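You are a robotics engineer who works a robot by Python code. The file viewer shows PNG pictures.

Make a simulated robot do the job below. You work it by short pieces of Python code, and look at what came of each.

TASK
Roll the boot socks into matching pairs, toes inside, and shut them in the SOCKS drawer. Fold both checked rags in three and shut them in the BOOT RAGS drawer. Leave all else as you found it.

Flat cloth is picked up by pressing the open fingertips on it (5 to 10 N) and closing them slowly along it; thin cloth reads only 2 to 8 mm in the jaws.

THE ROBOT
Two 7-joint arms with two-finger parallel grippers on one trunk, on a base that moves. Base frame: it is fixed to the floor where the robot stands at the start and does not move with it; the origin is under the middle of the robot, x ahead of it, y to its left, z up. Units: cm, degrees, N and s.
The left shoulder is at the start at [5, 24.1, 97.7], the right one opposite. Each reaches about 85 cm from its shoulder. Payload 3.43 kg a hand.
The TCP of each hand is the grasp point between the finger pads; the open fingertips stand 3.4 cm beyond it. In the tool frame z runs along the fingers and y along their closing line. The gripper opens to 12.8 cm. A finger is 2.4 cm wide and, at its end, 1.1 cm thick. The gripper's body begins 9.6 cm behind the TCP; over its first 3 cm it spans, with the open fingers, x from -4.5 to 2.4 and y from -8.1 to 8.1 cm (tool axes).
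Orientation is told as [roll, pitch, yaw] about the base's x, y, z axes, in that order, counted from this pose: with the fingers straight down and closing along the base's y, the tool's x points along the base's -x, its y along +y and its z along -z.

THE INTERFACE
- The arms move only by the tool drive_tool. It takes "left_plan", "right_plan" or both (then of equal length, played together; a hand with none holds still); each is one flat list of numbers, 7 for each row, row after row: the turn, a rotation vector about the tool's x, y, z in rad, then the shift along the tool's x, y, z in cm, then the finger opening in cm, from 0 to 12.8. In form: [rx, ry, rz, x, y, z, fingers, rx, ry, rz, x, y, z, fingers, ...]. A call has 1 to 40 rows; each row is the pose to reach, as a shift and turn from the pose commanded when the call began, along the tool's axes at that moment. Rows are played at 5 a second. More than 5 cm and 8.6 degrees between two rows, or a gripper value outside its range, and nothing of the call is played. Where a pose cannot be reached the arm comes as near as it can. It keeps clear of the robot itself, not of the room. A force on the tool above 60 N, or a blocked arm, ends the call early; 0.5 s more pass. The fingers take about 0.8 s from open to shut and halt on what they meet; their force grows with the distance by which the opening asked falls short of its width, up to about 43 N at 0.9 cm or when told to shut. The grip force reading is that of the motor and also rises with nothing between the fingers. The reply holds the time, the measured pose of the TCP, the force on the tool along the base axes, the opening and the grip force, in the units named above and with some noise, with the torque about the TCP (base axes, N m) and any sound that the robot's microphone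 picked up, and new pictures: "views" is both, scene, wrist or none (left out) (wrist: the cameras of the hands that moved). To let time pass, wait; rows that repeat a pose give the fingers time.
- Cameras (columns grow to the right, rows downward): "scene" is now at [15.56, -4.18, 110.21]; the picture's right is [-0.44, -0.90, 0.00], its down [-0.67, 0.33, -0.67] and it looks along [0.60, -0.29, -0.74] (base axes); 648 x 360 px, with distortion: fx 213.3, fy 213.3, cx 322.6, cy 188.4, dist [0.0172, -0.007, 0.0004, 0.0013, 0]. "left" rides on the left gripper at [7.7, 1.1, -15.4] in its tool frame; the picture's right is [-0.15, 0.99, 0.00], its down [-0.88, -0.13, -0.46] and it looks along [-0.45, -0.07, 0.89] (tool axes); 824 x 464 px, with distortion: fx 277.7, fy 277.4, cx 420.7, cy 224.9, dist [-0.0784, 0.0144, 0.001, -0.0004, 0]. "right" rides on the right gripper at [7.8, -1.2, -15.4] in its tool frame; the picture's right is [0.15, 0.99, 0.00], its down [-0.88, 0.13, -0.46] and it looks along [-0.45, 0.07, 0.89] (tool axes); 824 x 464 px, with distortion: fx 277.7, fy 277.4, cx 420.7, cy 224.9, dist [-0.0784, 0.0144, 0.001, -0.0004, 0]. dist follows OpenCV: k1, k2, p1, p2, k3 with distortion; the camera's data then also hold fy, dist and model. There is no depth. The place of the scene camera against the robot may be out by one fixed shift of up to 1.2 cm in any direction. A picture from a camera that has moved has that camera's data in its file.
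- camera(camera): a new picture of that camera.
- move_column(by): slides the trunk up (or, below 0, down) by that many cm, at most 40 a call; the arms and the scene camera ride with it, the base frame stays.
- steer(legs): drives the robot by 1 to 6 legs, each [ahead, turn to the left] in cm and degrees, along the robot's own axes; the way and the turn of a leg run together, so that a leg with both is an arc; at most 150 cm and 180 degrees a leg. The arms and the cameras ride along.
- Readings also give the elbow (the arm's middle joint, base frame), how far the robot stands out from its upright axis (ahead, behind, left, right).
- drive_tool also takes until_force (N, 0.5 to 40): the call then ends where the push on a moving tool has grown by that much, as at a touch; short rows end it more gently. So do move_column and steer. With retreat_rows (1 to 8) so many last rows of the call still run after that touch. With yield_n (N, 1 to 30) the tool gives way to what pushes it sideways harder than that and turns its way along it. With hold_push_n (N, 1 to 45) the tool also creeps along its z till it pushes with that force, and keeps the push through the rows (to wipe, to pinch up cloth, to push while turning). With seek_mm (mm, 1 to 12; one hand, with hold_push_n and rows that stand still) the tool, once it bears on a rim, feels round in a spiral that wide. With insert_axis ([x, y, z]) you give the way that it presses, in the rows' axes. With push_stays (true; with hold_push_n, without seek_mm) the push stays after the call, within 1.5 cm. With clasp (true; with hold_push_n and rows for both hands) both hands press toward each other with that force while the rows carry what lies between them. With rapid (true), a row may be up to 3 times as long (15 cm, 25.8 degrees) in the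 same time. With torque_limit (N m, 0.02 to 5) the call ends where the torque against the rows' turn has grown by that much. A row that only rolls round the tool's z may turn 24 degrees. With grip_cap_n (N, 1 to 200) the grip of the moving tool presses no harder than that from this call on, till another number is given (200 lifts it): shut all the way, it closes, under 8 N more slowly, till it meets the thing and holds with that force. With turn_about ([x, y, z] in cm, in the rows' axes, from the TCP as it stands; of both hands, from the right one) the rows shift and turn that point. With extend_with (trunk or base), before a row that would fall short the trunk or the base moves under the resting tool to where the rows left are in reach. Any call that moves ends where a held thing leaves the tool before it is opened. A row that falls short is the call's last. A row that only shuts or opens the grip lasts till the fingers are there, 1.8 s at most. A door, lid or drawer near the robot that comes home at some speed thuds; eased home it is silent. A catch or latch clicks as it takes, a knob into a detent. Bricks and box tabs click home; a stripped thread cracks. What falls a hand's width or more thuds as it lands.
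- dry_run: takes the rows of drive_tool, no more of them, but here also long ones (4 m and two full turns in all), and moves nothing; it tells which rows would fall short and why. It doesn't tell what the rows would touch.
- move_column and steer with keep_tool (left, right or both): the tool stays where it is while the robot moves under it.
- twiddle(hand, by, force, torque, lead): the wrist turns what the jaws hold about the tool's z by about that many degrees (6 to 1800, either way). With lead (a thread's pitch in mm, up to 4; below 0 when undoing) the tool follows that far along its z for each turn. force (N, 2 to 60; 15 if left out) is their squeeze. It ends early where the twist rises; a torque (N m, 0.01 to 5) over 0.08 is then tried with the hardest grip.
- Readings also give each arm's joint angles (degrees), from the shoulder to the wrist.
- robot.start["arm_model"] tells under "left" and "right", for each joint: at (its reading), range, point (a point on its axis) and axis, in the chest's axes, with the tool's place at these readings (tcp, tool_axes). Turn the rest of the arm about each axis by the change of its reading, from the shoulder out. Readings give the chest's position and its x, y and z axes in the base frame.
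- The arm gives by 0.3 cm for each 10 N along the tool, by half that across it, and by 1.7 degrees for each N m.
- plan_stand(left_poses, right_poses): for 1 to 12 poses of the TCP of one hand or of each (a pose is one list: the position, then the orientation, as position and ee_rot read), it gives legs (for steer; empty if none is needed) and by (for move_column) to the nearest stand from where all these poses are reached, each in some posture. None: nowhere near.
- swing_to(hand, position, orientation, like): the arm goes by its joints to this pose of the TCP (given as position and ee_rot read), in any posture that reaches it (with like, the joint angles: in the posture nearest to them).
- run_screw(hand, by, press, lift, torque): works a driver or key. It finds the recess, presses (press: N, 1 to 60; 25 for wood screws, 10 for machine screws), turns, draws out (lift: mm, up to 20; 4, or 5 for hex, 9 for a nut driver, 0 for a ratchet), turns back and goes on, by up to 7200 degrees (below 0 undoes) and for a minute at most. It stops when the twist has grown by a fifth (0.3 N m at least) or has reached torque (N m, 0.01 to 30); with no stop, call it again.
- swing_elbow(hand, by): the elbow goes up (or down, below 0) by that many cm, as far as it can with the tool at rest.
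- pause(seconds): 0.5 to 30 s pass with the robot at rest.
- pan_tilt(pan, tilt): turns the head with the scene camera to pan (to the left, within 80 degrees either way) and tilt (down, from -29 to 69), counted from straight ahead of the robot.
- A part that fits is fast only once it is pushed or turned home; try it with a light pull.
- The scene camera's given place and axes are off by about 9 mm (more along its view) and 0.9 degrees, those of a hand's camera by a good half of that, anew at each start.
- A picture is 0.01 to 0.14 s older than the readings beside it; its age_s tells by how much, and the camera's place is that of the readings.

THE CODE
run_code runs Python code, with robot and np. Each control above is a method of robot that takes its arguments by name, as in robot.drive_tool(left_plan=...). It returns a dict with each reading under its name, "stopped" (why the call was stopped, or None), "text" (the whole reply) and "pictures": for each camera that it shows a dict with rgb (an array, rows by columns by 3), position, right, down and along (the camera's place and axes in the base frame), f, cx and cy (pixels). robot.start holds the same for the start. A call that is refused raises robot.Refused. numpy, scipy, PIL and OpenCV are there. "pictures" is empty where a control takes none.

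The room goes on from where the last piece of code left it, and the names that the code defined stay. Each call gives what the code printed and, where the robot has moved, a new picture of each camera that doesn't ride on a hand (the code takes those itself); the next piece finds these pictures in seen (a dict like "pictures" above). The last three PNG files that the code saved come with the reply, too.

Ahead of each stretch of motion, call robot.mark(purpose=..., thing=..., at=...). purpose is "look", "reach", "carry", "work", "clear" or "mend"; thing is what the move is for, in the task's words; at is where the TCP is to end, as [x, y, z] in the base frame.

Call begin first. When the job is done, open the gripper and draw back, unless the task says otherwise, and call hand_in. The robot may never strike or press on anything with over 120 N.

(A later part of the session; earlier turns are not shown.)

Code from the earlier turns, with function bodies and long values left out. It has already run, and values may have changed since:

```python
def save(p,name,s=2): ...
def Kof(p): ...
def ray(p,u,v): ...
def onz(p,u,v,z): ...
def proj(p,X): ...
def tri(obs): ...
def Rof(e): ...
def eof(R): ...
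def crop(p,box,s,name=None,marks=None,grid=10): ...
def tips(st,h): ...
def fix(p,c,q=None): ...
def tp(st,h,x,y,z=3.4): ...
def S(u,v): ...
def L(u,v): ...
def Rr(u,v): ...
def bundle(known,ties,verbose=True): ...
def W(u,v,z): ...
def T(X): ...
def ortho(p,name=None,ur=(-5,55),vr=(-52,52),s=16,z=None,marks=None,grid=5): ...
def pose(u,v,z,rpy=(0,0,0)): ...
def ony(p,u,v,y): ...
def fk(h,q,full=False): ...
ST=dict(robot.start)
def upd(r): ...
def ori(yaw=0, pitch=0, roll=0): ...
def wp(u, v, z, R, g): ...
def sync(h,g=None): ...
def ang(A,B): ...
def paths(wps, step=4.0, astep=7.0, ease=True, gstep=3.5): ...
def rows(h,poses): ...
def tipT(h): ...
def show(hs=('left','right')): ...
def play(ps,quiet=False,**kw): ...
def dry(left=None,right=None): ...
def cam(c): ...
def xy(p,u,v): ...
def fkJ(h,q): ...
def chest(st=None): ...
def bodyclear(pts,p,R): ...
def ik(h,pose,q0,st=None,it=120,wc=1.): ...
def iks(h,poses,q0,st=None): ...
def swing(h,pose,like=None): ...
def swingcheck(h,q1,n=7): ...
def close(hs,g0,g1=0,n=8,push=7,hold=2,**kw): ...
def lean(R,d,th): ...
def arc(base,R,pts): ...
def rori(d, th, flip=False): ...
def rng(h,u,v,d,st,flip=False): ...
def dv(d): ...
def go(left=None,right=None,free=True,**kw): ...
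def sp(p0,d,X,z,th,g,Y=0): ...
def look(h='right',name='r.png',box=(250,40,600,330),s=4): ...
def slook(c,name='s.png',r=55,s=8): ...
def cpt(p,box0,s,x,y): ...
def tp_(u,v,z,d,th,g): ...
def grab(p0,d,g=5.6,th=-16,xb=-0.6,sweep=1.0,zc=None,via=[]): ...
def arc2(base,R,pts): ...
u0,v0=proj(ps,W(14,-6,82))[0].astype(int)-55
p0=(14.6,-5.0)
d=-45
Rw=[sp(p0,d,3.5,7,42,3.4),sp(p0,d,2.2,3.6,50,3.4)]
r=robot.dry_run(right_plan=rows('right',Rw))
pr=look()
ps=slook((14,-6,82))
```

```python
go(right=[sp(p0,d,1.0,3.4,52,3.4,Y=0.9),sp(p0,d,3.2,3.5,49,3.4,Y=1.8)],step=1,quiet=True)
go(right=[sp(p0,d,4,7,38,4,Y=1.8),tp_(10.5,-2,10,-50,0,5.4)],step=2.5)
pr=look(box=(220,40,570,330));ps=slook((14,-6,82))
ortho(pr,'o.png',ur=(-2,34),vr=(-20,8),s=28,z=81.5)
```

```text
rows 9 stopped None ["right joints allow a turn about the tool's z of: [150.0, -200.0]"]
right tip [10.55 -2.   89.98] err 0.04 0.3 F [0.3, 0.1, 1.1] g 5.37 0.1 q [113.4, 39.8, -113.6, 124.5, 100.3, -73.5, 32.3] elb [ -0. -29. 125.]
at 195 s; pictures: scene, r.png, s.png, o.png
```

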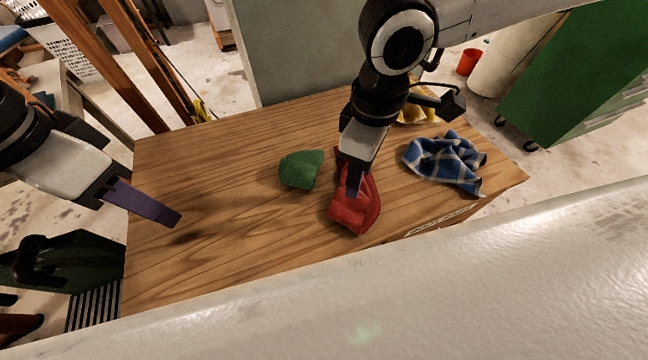

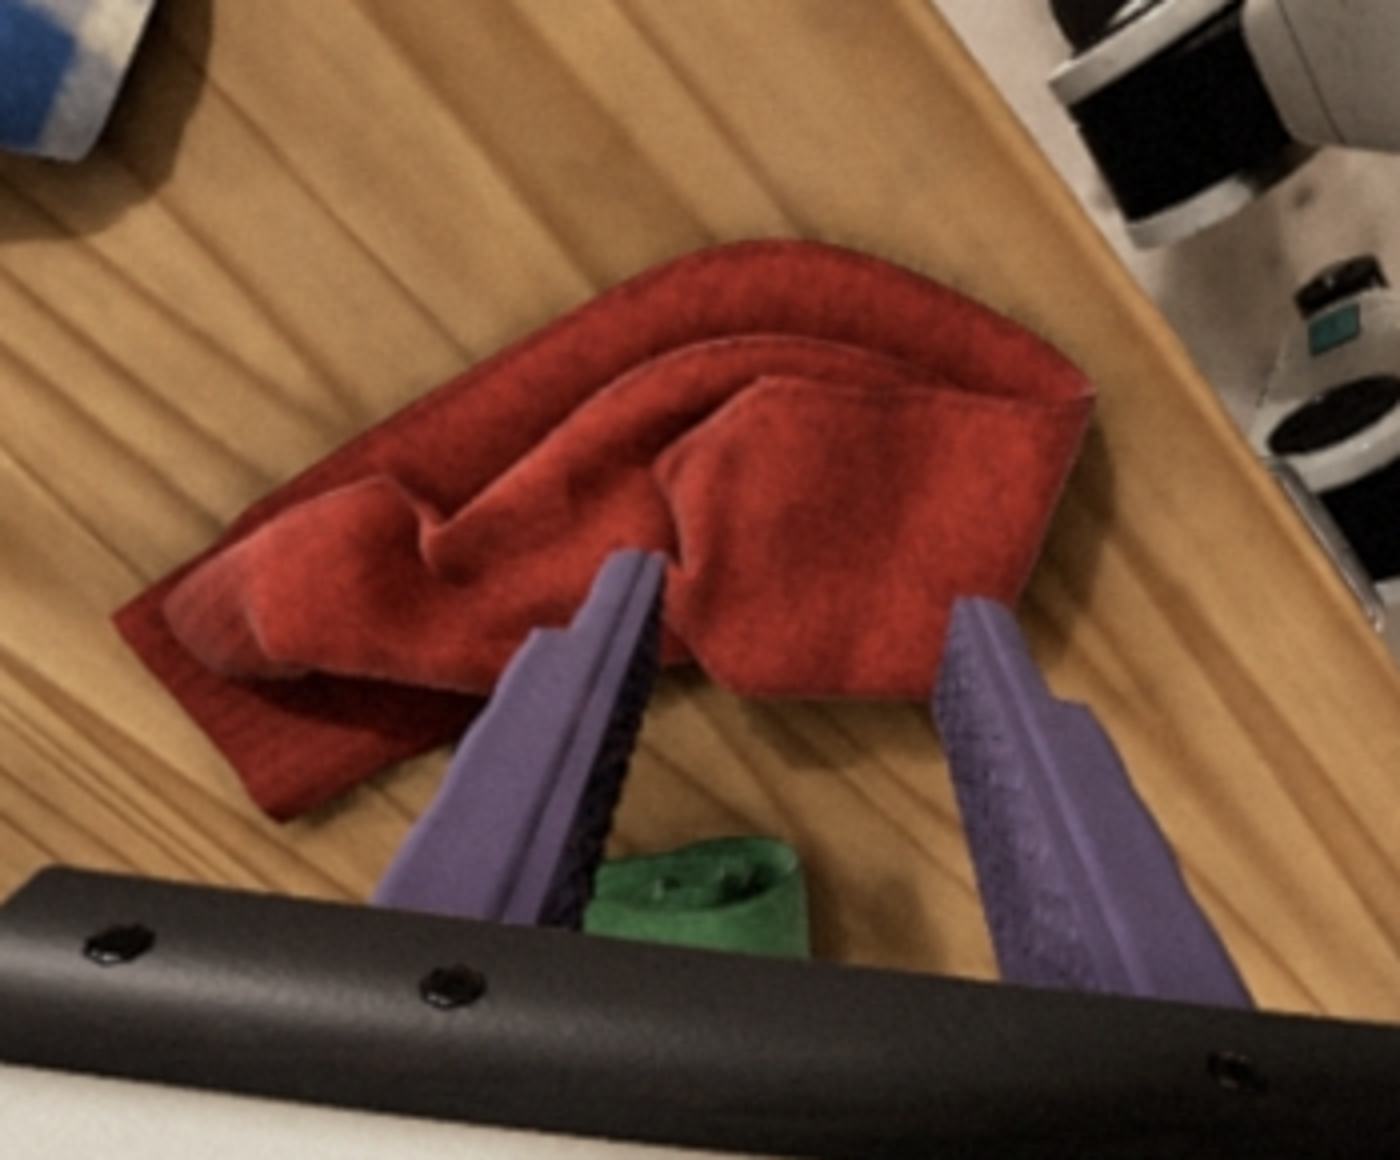

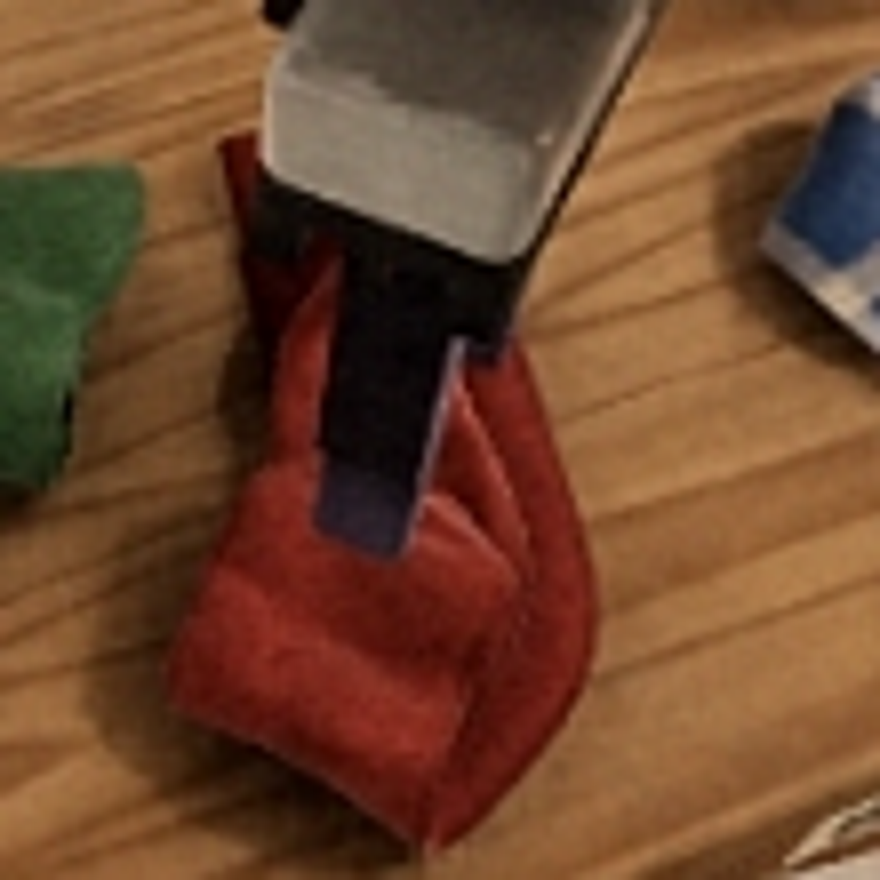

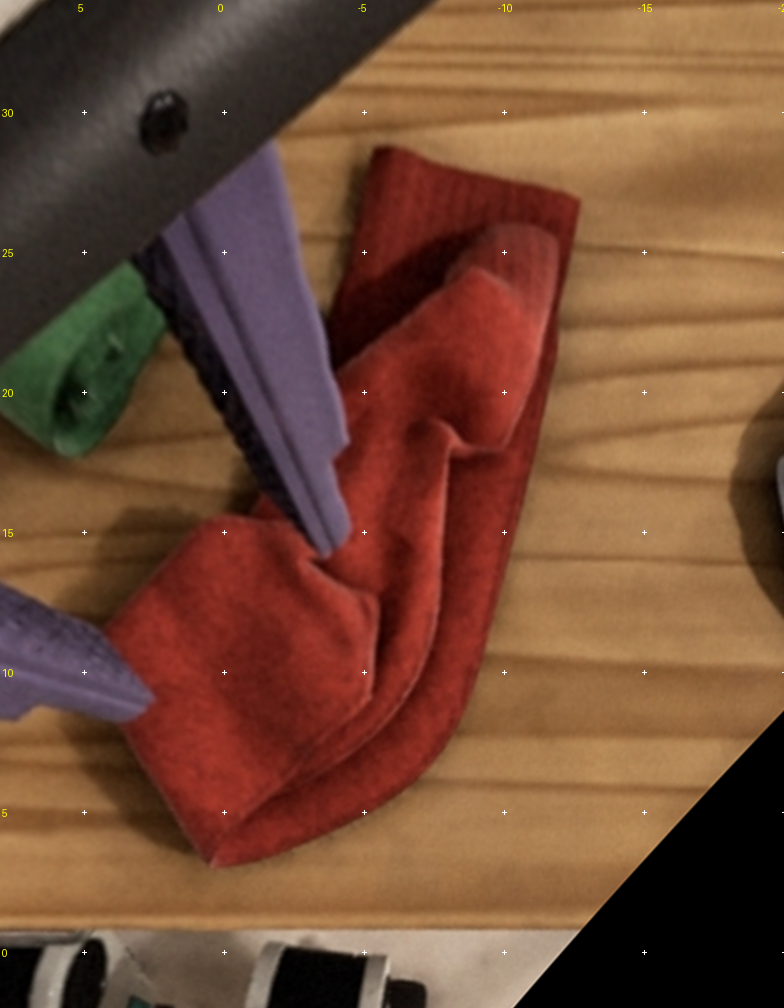

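```python
pr=grab((6.7,2.5),-54,g=5.6,th=-18,zc=.85,xb=-.6,sweep=1.1)
Rw=[tp_(9.3,-0.8,3.8,-50,-2,0),tp_(10.8,-2.0,7.0,-40,18,0),tp_(13.2,-3.5,8.2,-27,34,0)]
r=robot.dry_run(right_plan=rows('right',Rw+[tp_(17.8,-5.6,4,-14,44,0)]));print(r['text'])
if ST['right_grip_width']>.5:
    robot.mark(purpose='work',thing='roll the red socks, third turn',at=list(tp_(17.8,-5.6,4,-14,44,0)[0]))
    go(right=Rw,step=1.5,astep=6.5)
    pr=look();ps=slook((14,-4,82))
```

```text
rows 10 stopped None ["right joints allow a turn about the tool's z of: [120.0, -240.0]"]
right tip [ 8.56 -0.06 80.95] err 0.1 0.2 F [-0.7, 0.3, 2.3] g 0.86 34.4 q [106.4, 15.6, -124.8, 129.0, 76.2, -73.6, 70.5] elb [  7. -18. 123.]
every row is in reach
rows 11 stopped None ["right joints allow a turn about the tool's z of: [210.0, -150.0]"]
right tip [13.19 -3.43 88.17] err 0.08 0.1 F [-0.1, 0.5, 1.5] g 0.81 31.4 q [96.9, 35.2, -110.4, 84.1, 128.4, -89.4, -27.8] elb [  3. -27. 118.]
at 203 s; pictures: scene, a.png, r.png, s.png
```

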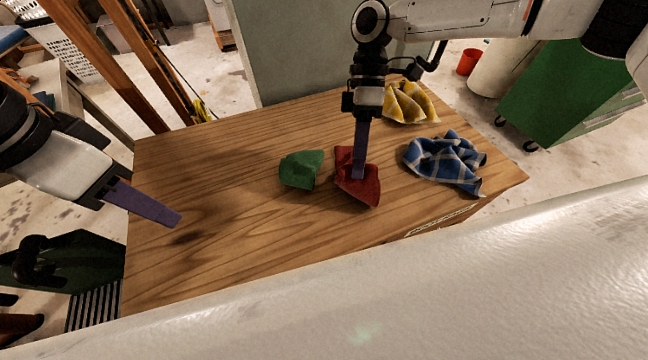

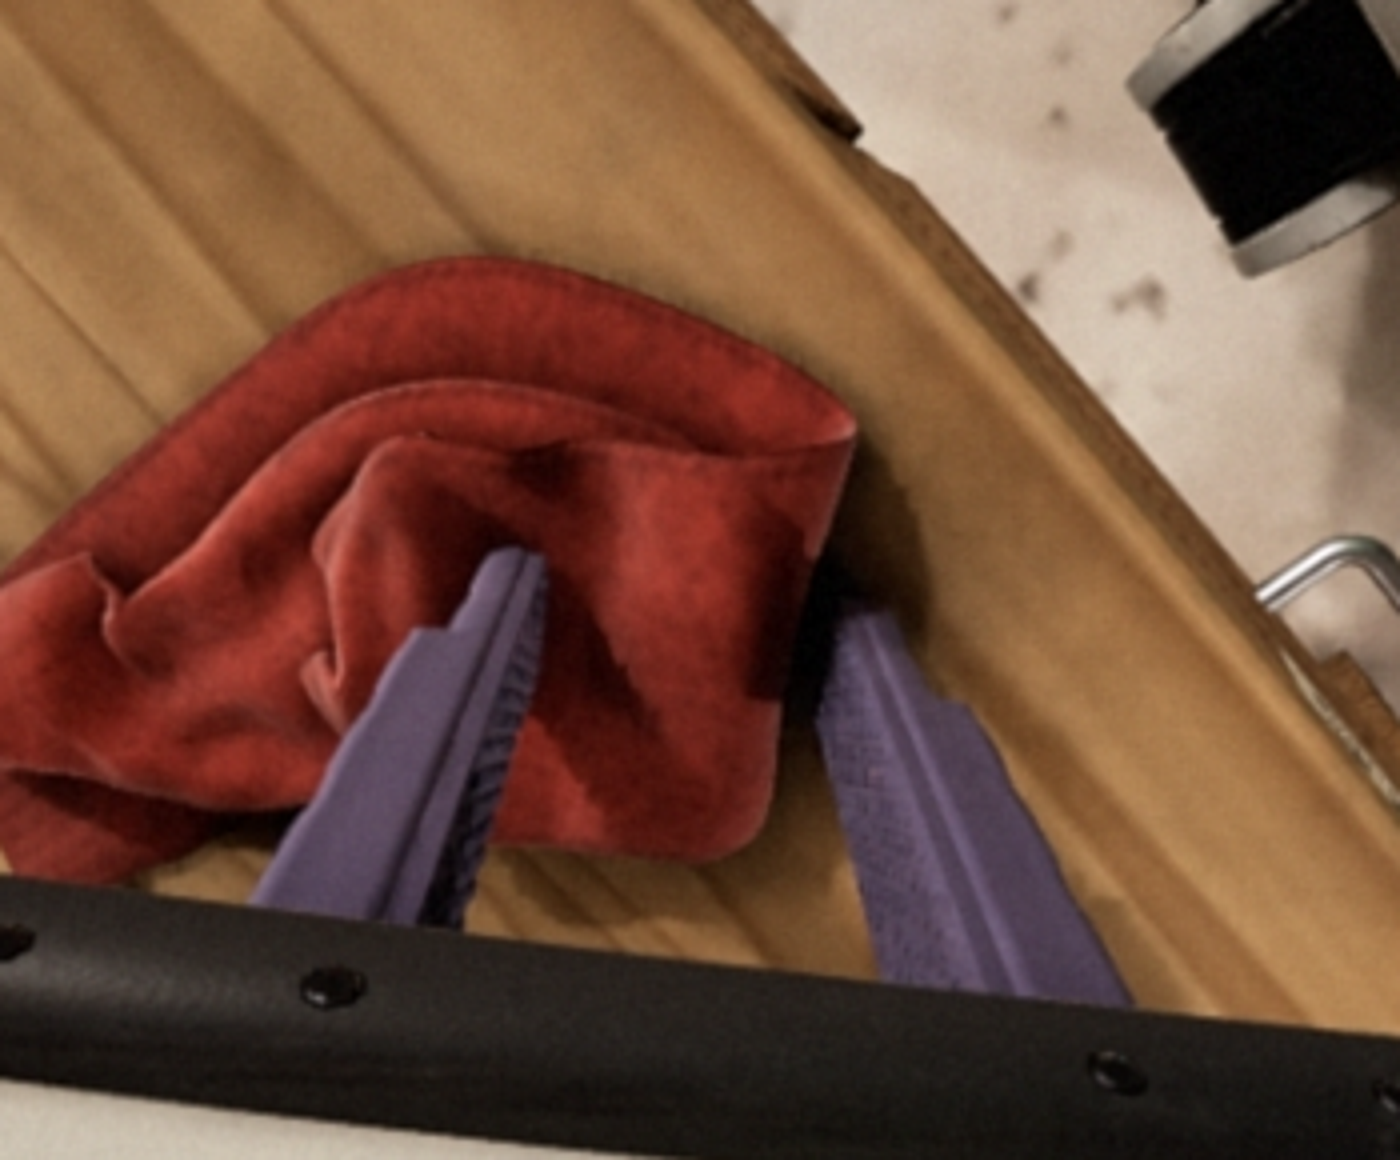

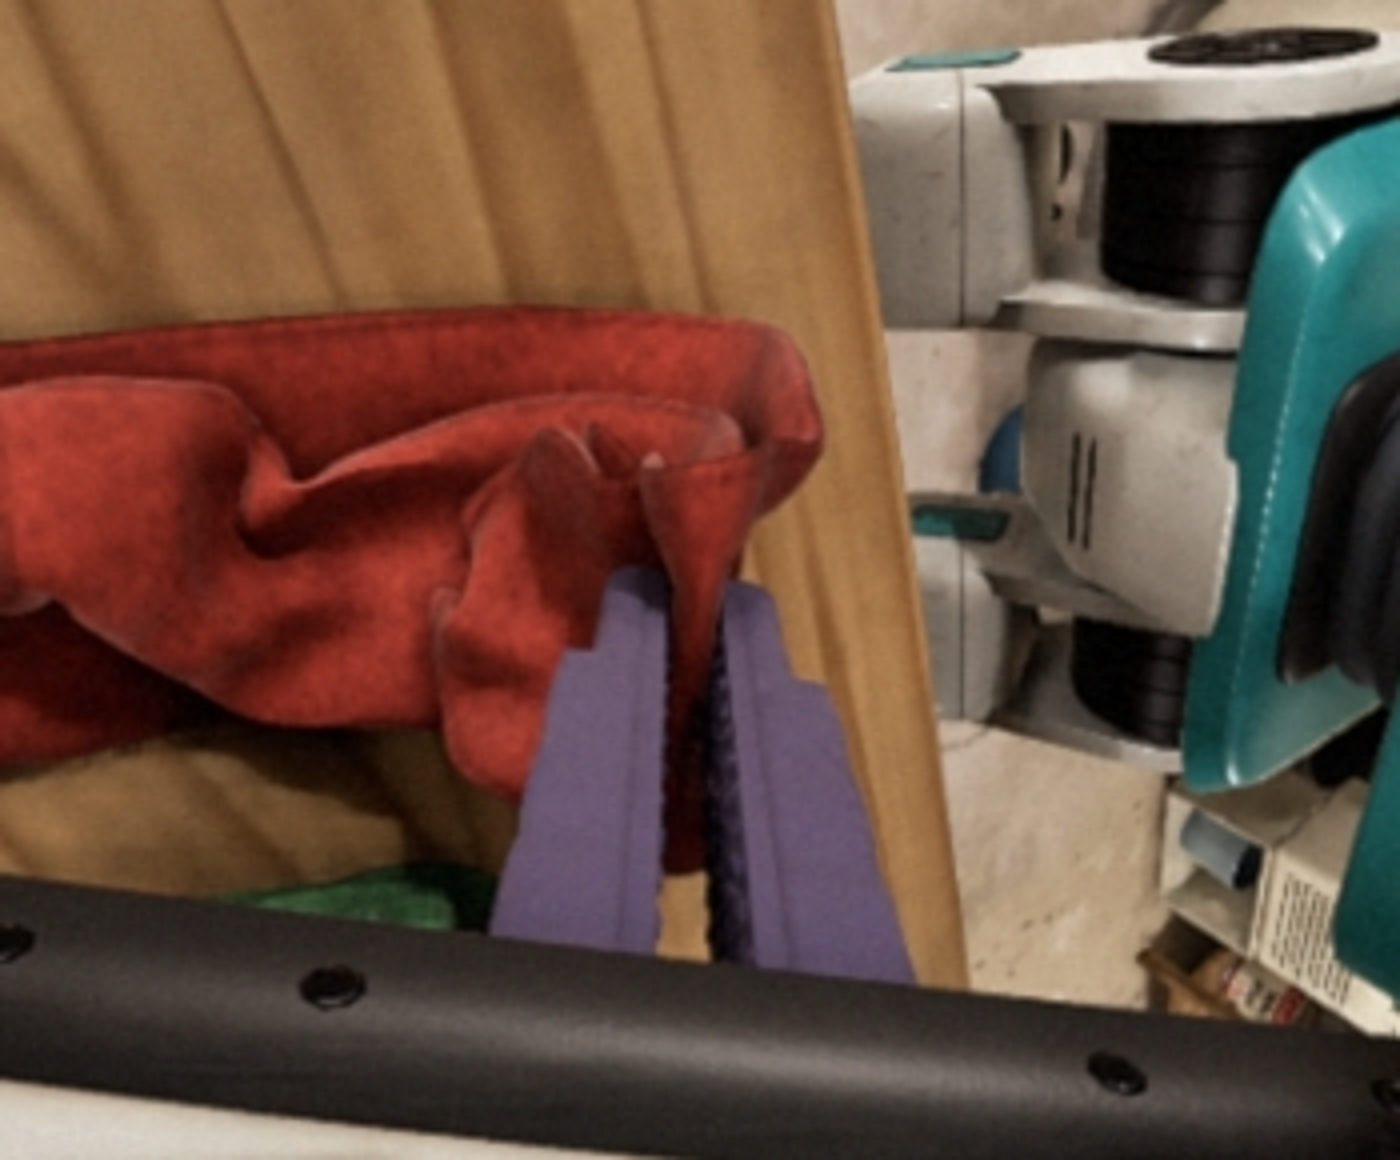

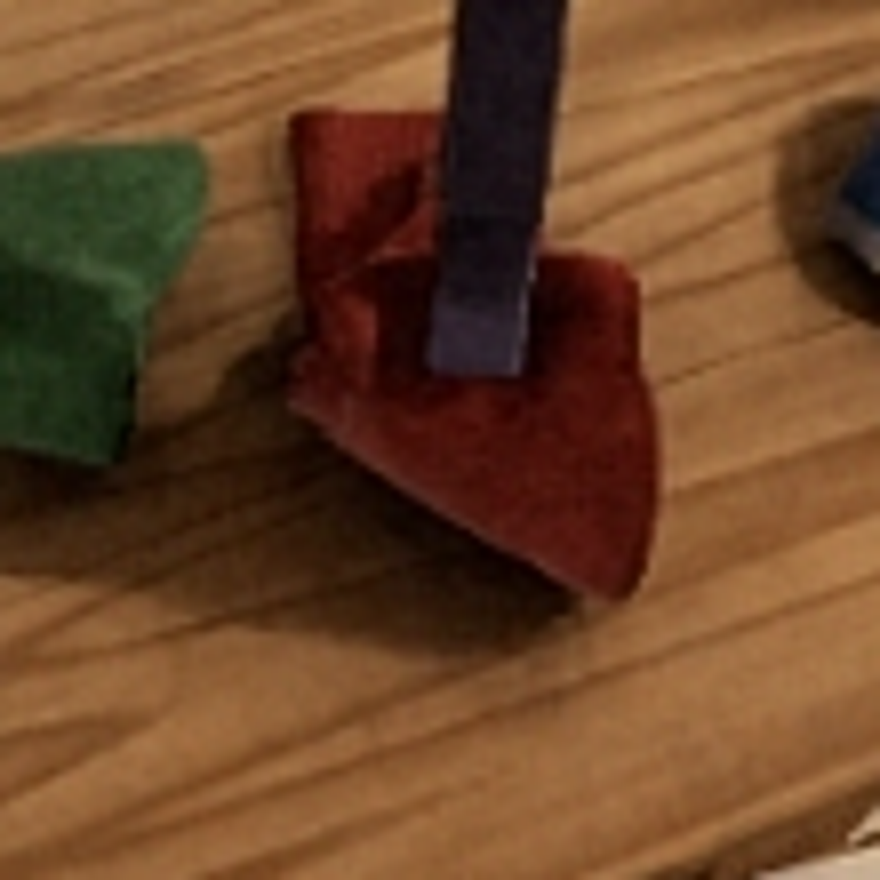

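```python
Rw=[tp_(16.2,-4.8,7.6,-20,41,0),tp_(18.2,-5.6,5.8,-15,44,0),tp_(18.8,-5.8,4.0,-13,44,0)]
r=robot.dry_run(right_plan=rows('right',Rw));print(r['text'])
if 'fall short' not in r['text']:
    go(right=Rw,step=1.2,astep=5)
    pr=look();ps=slook((16,-5,82))
```

```text
every row is in reach
rows 9 stopped None ["right joints allow a turn about the tool's z of: [240.0, -110.0]"]
right tip [18.79 -5.86 83.94] err 0.08 0.2 F [-0.2, -0.2, 2.8] g 0.81 31.7 q [84.3, 11.0, -112.4, 34.7, 126.8, -111.3, -61.4] elb [  9. -16. 112.]
at 205 s; pictures: scene, r.png, s.png
```

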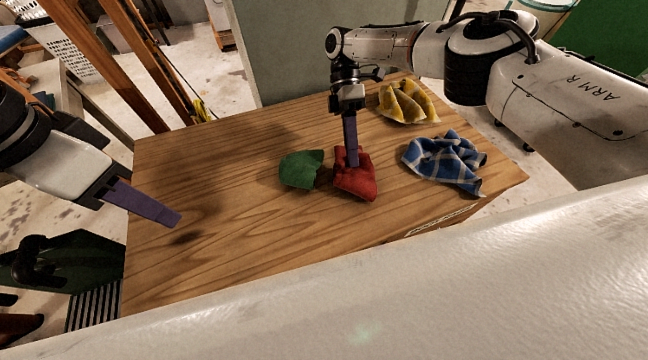

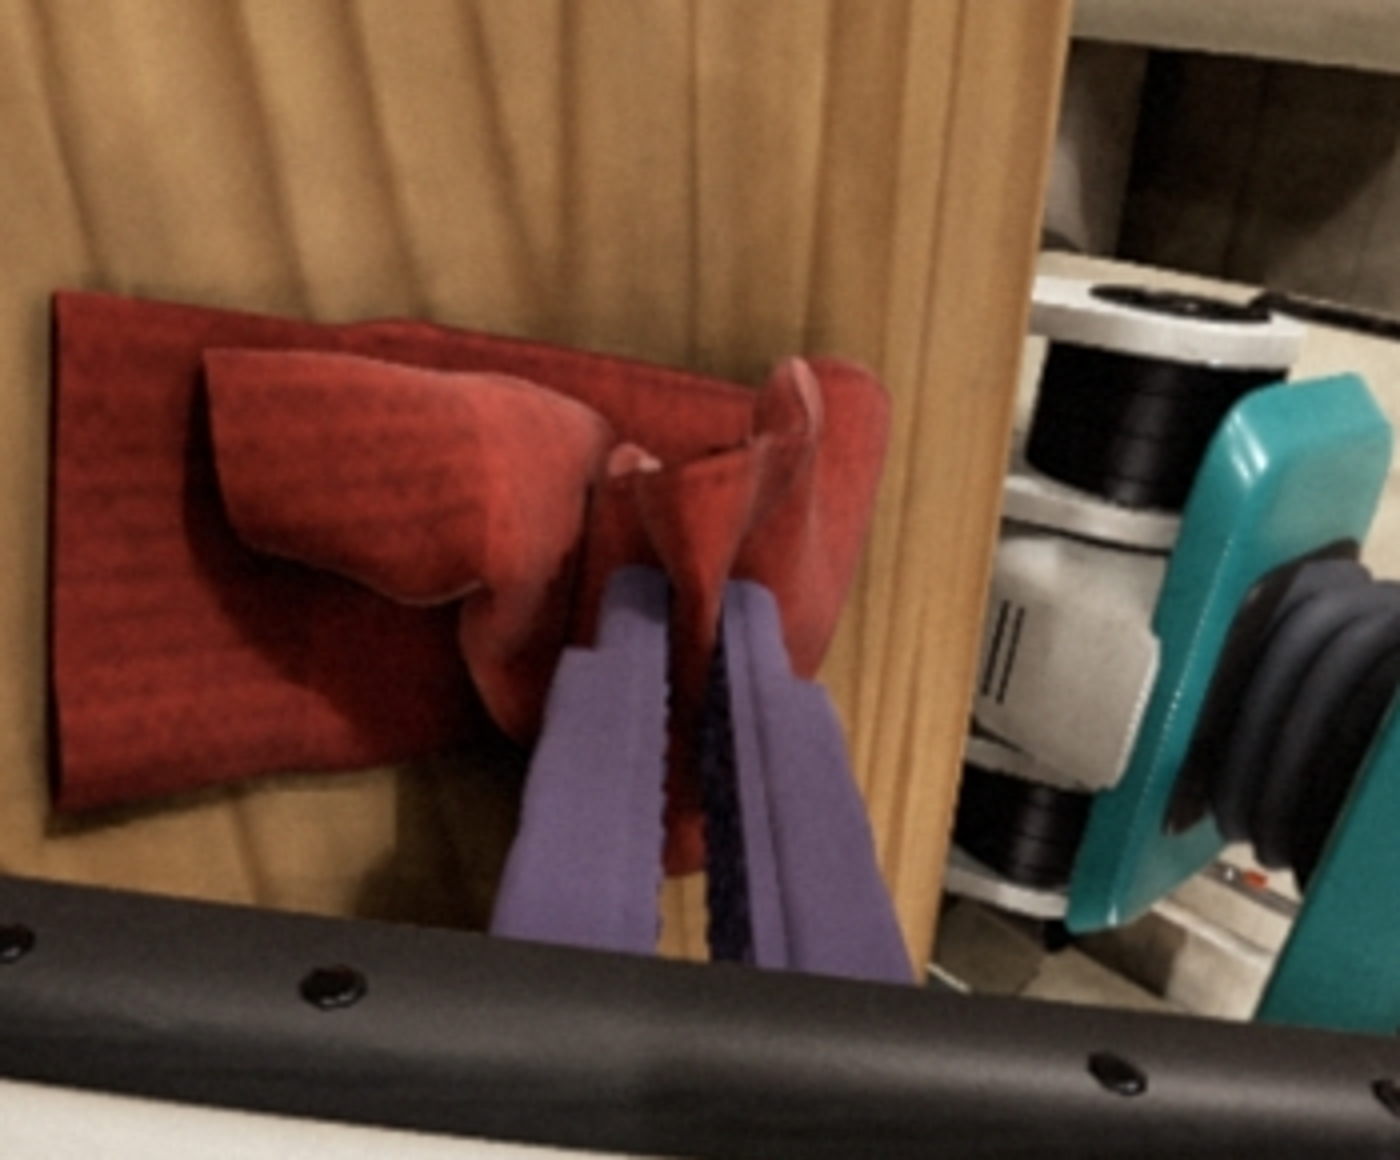

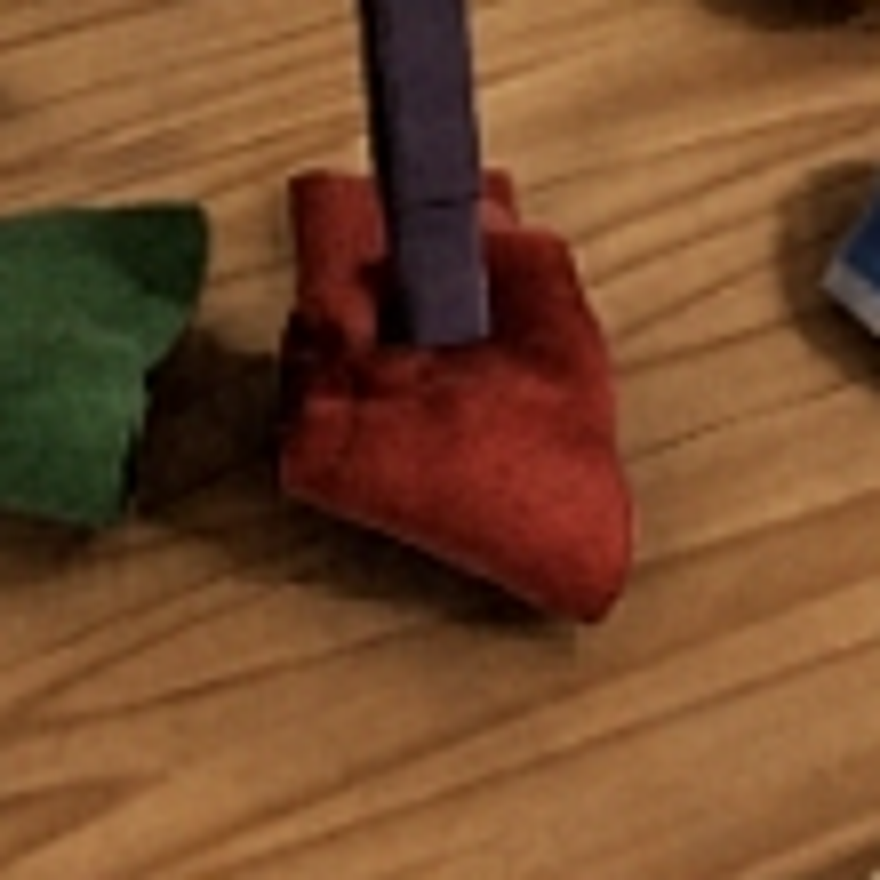

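```python
robot.mark(purpose='clear',thing='red socks',at=list(tp_(16,-4.5,11,-32,0,6)[0]))
Rw=[tp_(21.5,-6.4,6.0,-13,36,2.8),tp_(21.2,-6.2,9.6,-17,22,4),tp_(16,-4.5,11,-32,0,6)]
dry(right=Rw)
go(right=[tp_(19.2,-5.9,3.7,-13,42,2.6)],hold=2,quiet=True)
go(right=Rw,step=2.5)
pr=look();ps=slook((16,-5,82))
ortho(pr,'o.png',ur=(2,34),vr=(-20,8),s=28,z=82)
```

```text
every row is in reach
rows 9 stopped None ["right joints allow a turn about the tool's z of: [180.0, -170.0]"]
right tip [15.96 -4.47 90.96] err 0.07 0.5 F [1.3, 0.1, 1.3] g 5.83 0.0 q [116.0, 39.1, -117.2, 113.1, 104.9, -72.9, 1.9] elb [ -0. -29. 126.]
at 208 s; pictures: scene, r.png, s.png, o.png
```

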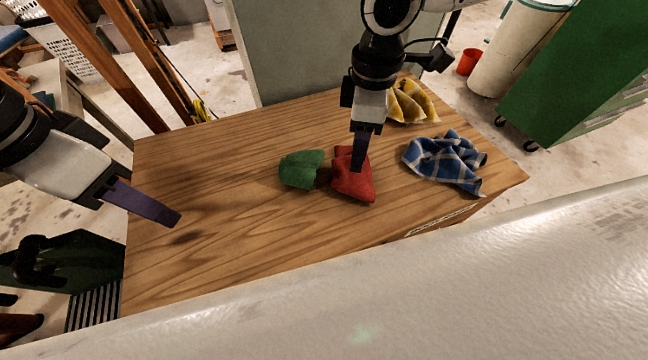

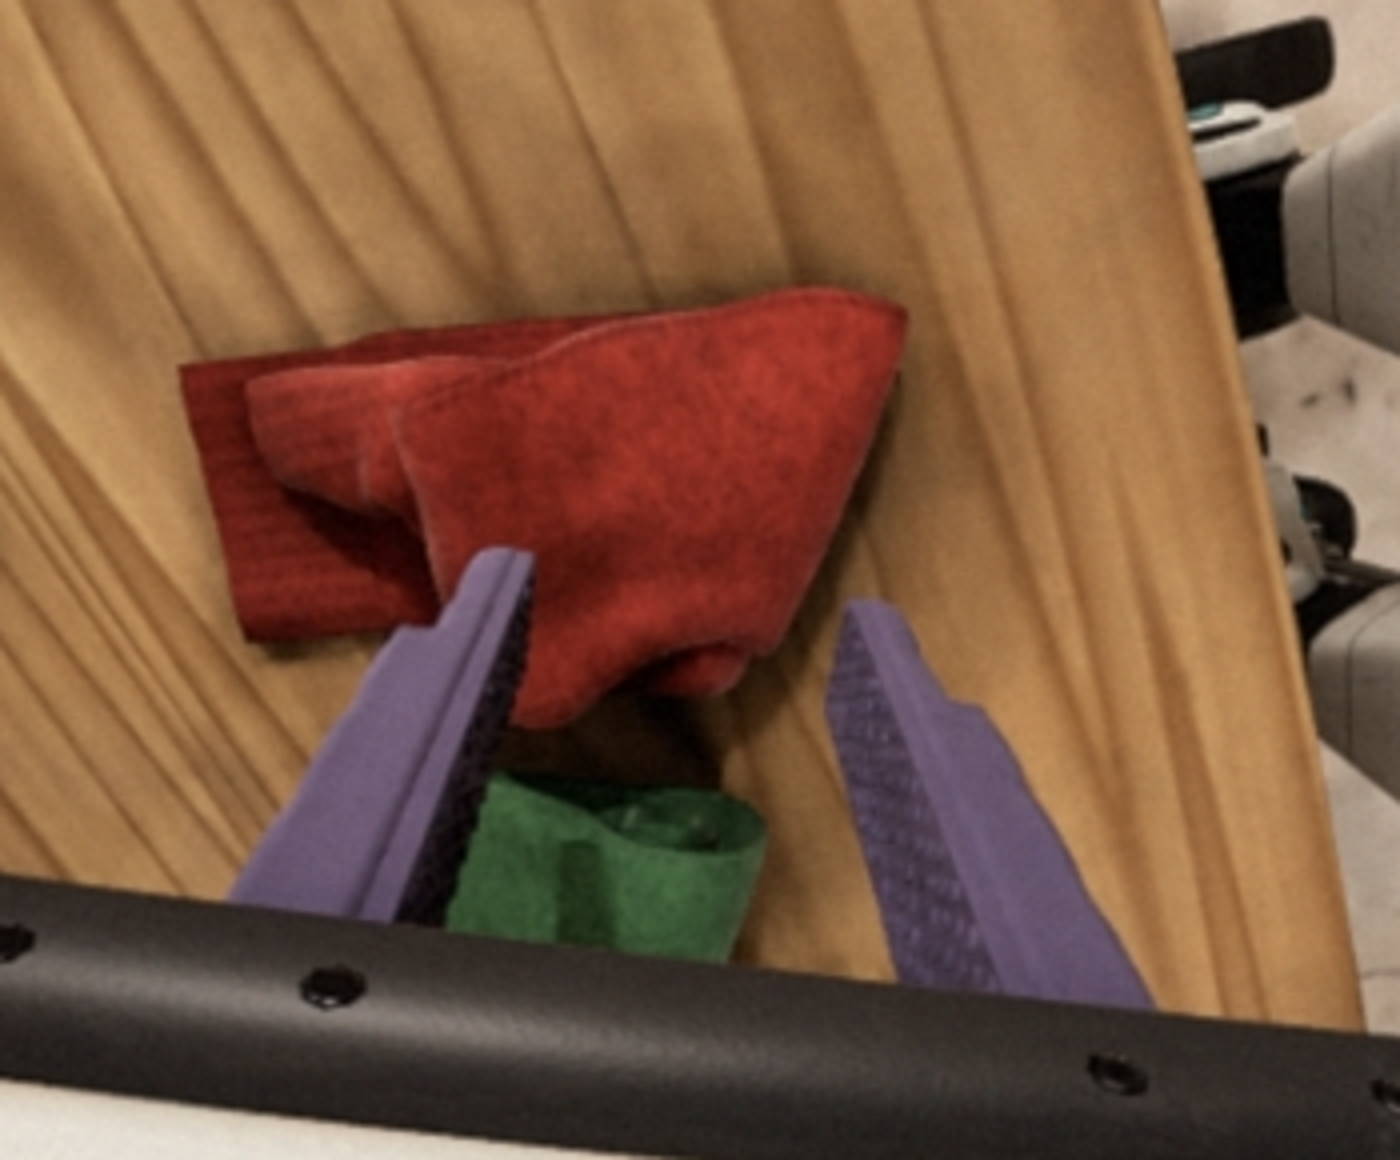

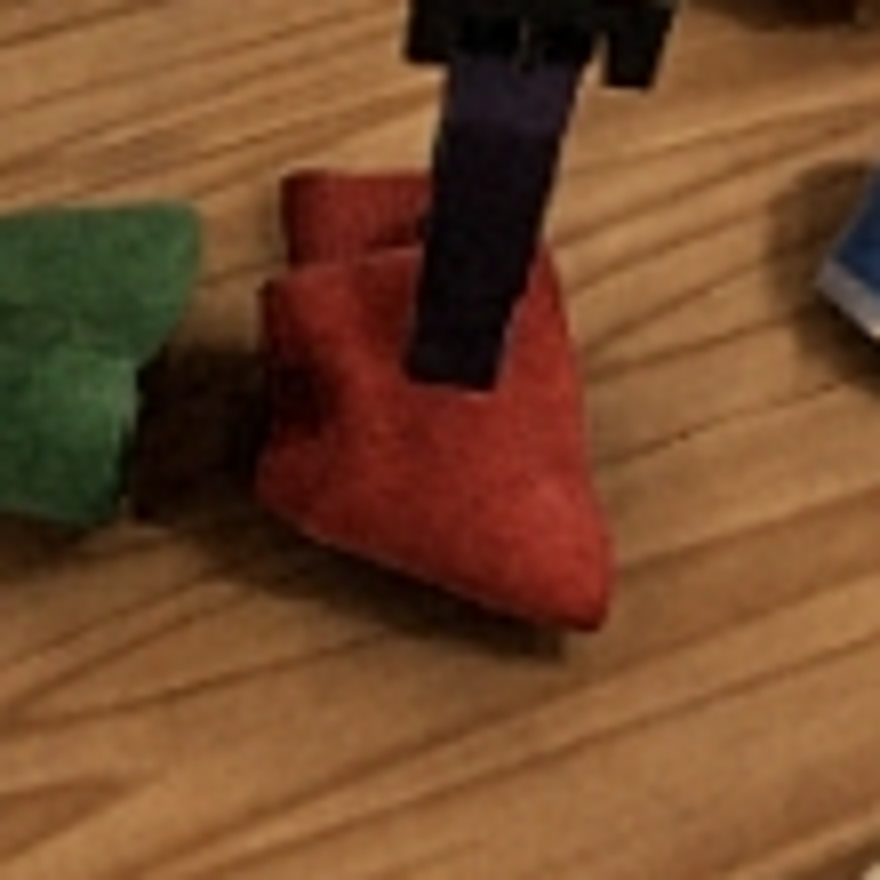

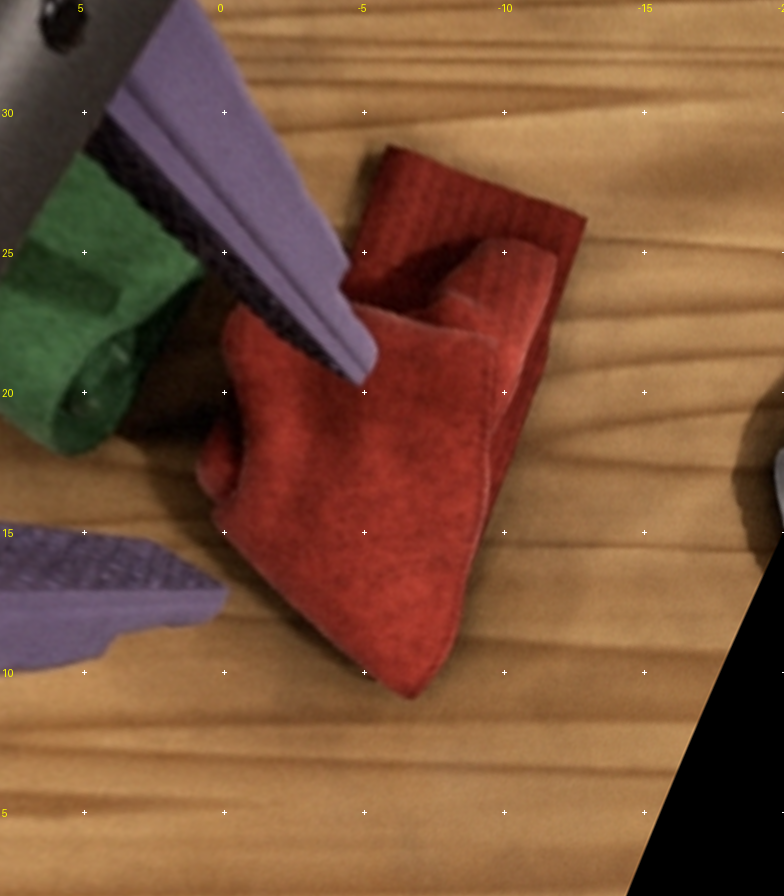

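```python
pr=grab((12.0,-3.6),-36,g=6.8,th=-18,zc=1.0,xb=-1.0,sweep=1.4)
Rw=[tp_(14.4,-5.2,2.2,-36,-13,0),tp_(11,-2.5,2.7,-40,-6,0),tp_(8.2,0.0,3.6,-42,3,0),tp_(9,-0.3,6.0,-40,19,0)]
r=robot.dry_run(right_plan=rows('right',Rw));print(r['text'])
if ST['right_grip_width']>.5 and 'fall short' not in r['text']:
    robot.mark(purpose='work',thing='roll the red socks over the cuffs',at=list(tp_(18,-4,4.2,-28,52,0)[0]))
    go(right=Rw,step=1.6,astep=6.5)
    pr=look();ps=slook((14,-3,82))
    ortho(pr,'o.png',ur=(-2,30),vr=(-18,10),s=28,z=81)
```

```text
rows 12 stopped None ["right joints allow a turn about the tool's z of: [170.0, -210.0]"]
right tip [14.89 -5.77 81.13] err 0.14 0.3 F [-1.8, -1.3, 4.2] g 0.89 12.4 q [106.6, 32.0, -127.4, 126.0, 68.1, -69.2, 37.0] elb [  3. -26. 122.]
every row is in reach
rows 10 stopped None ["right joints allow a turn about the tool's z of: [180.0, -180.0]"]
right tip [ 8.99 -0.3  86.05] err 0.05 0.2 F [-0.5, 1.4, 2.0] g 0.81 10.6 q [102.5, 42.6, -113.3, 113.2, 112.7, -70.1, 4.9] elb [  0. -30. 120.]
at 221 s; pictures: scene, r.png, s.png, o.png
```

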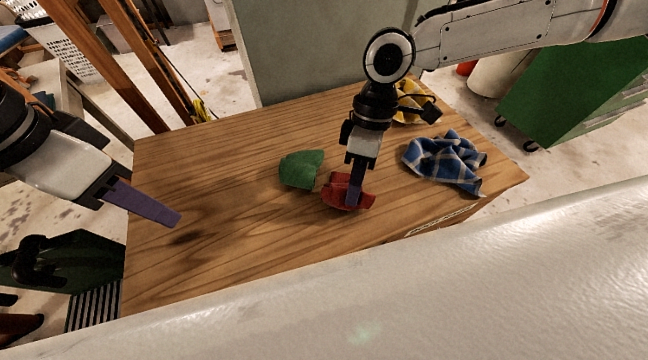

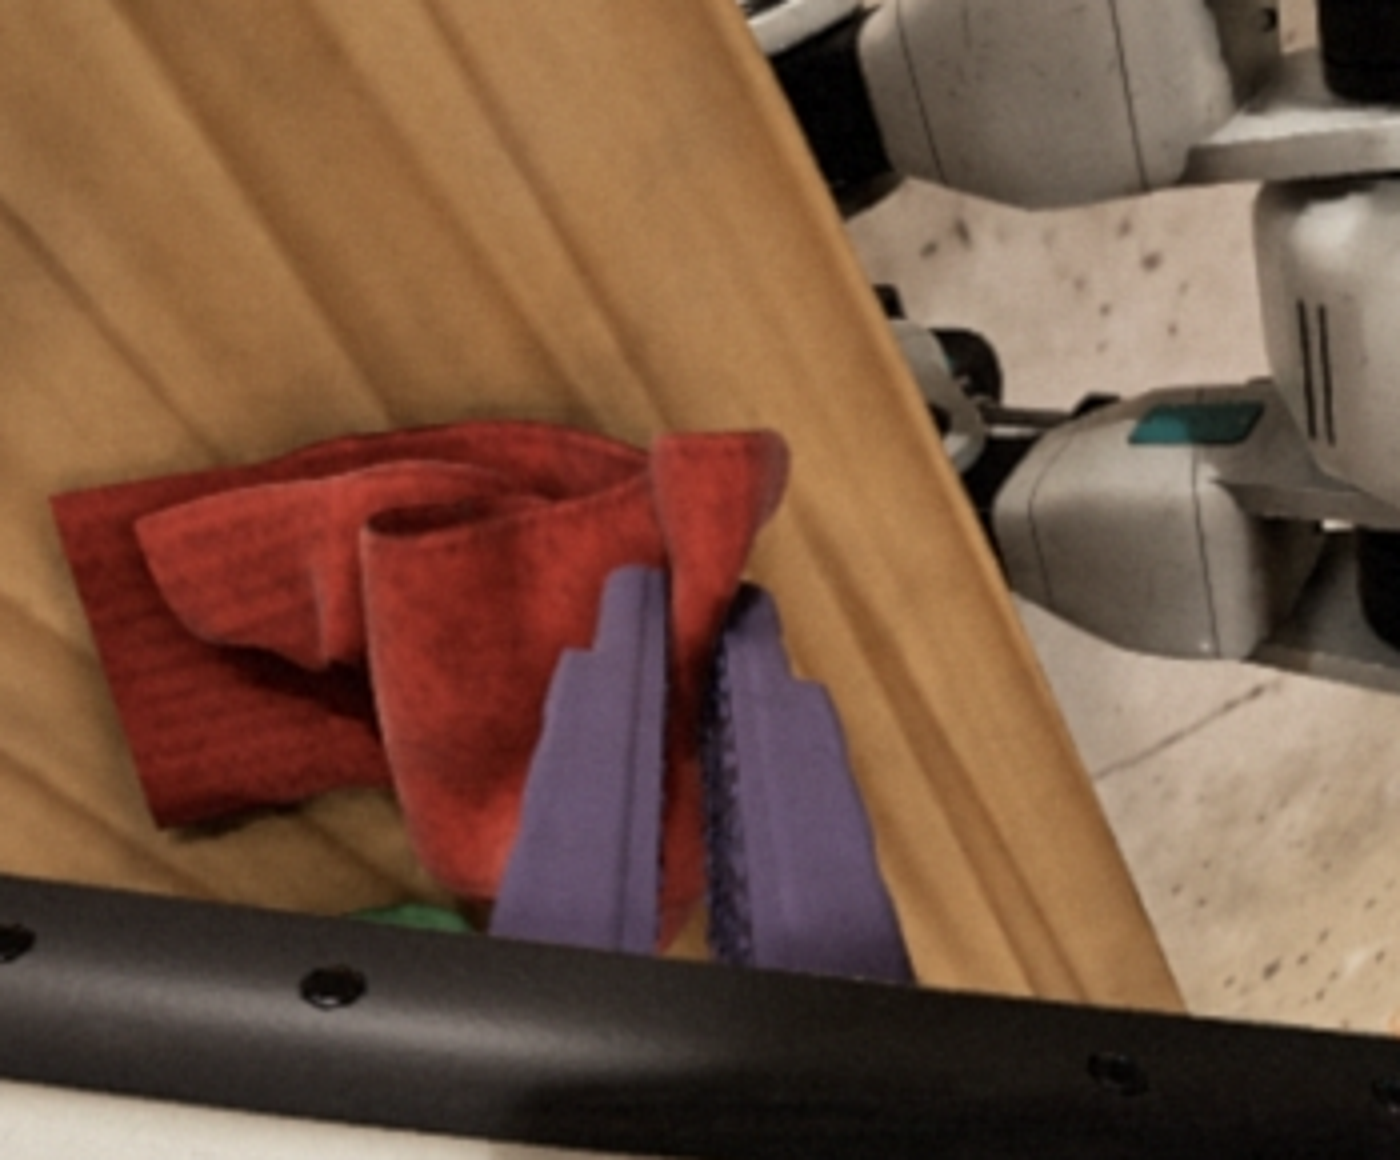

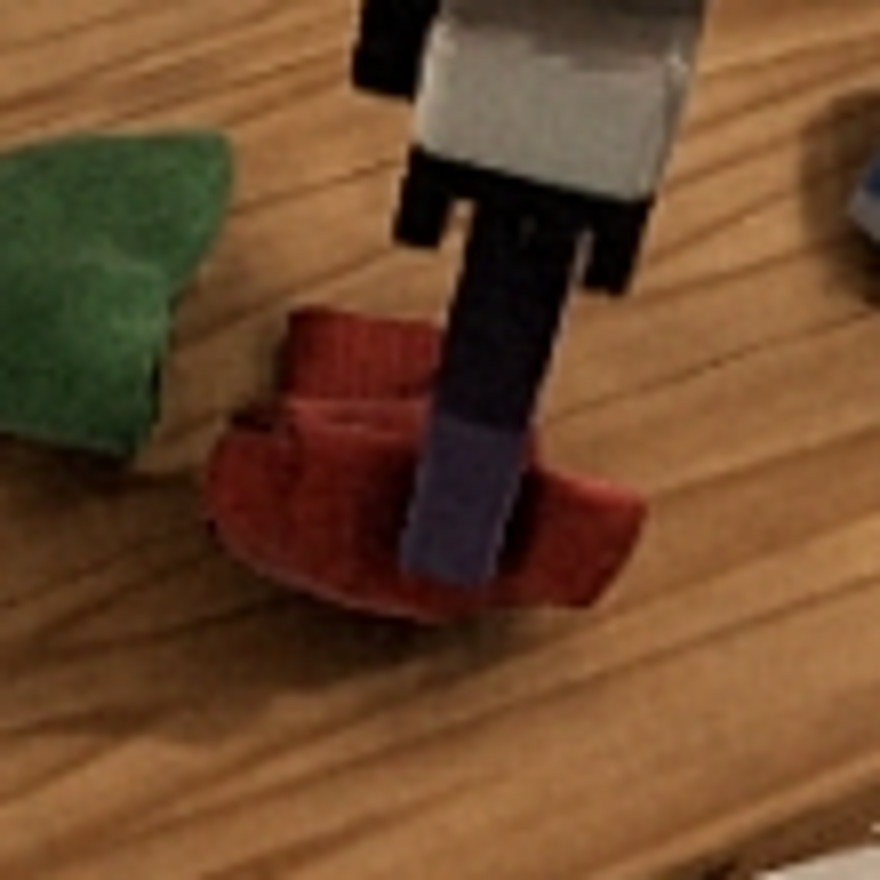

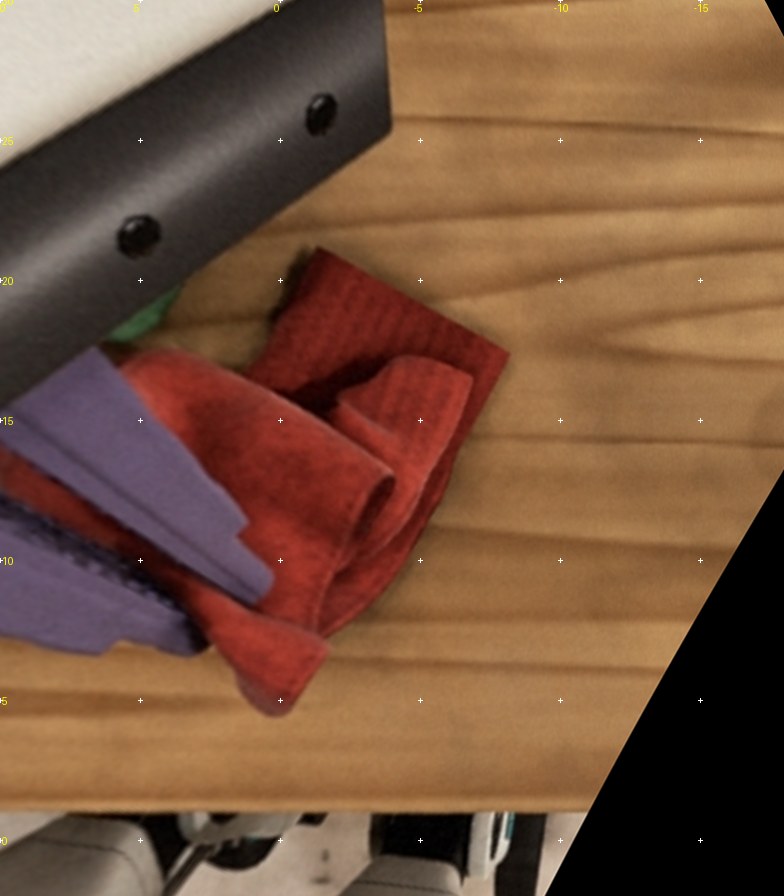

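```python
Rw=[tp_(11.2,-1.3,8.0,-36,35,0),tp_(14.5,-2.7,7.9,-32,48,0),tp_(17.0,-3.9,6.0,-30,52,0),tp_(18.0,-4.4,4.3,-30,52,0)]
r=robot.dry_run(right_plan=rows('right',Rw));print(r['text'])
if 'fall short' not in r['text']:
    go(right=Rw,step=1.4,astep=5)
    pr=look(name='a.png');slook((15,-3,82),'b.png')
```

```text
every row is in reach
rows 12 stopped None ["right joints allow a turn about the tool's z of: [230.0, -120.0]"]
right tip [17.98 -4.4  84.24] err 0.07 0.2 F [-0.9, 1.0, 1.4] g 0.81 10.1 q [80.1, 14.8, -107.7, 31.3, 134.8, -112.8, -49.7] elb [  8. -17. 110.]
at 224 s; pictures: scene, a.png, b.png
```

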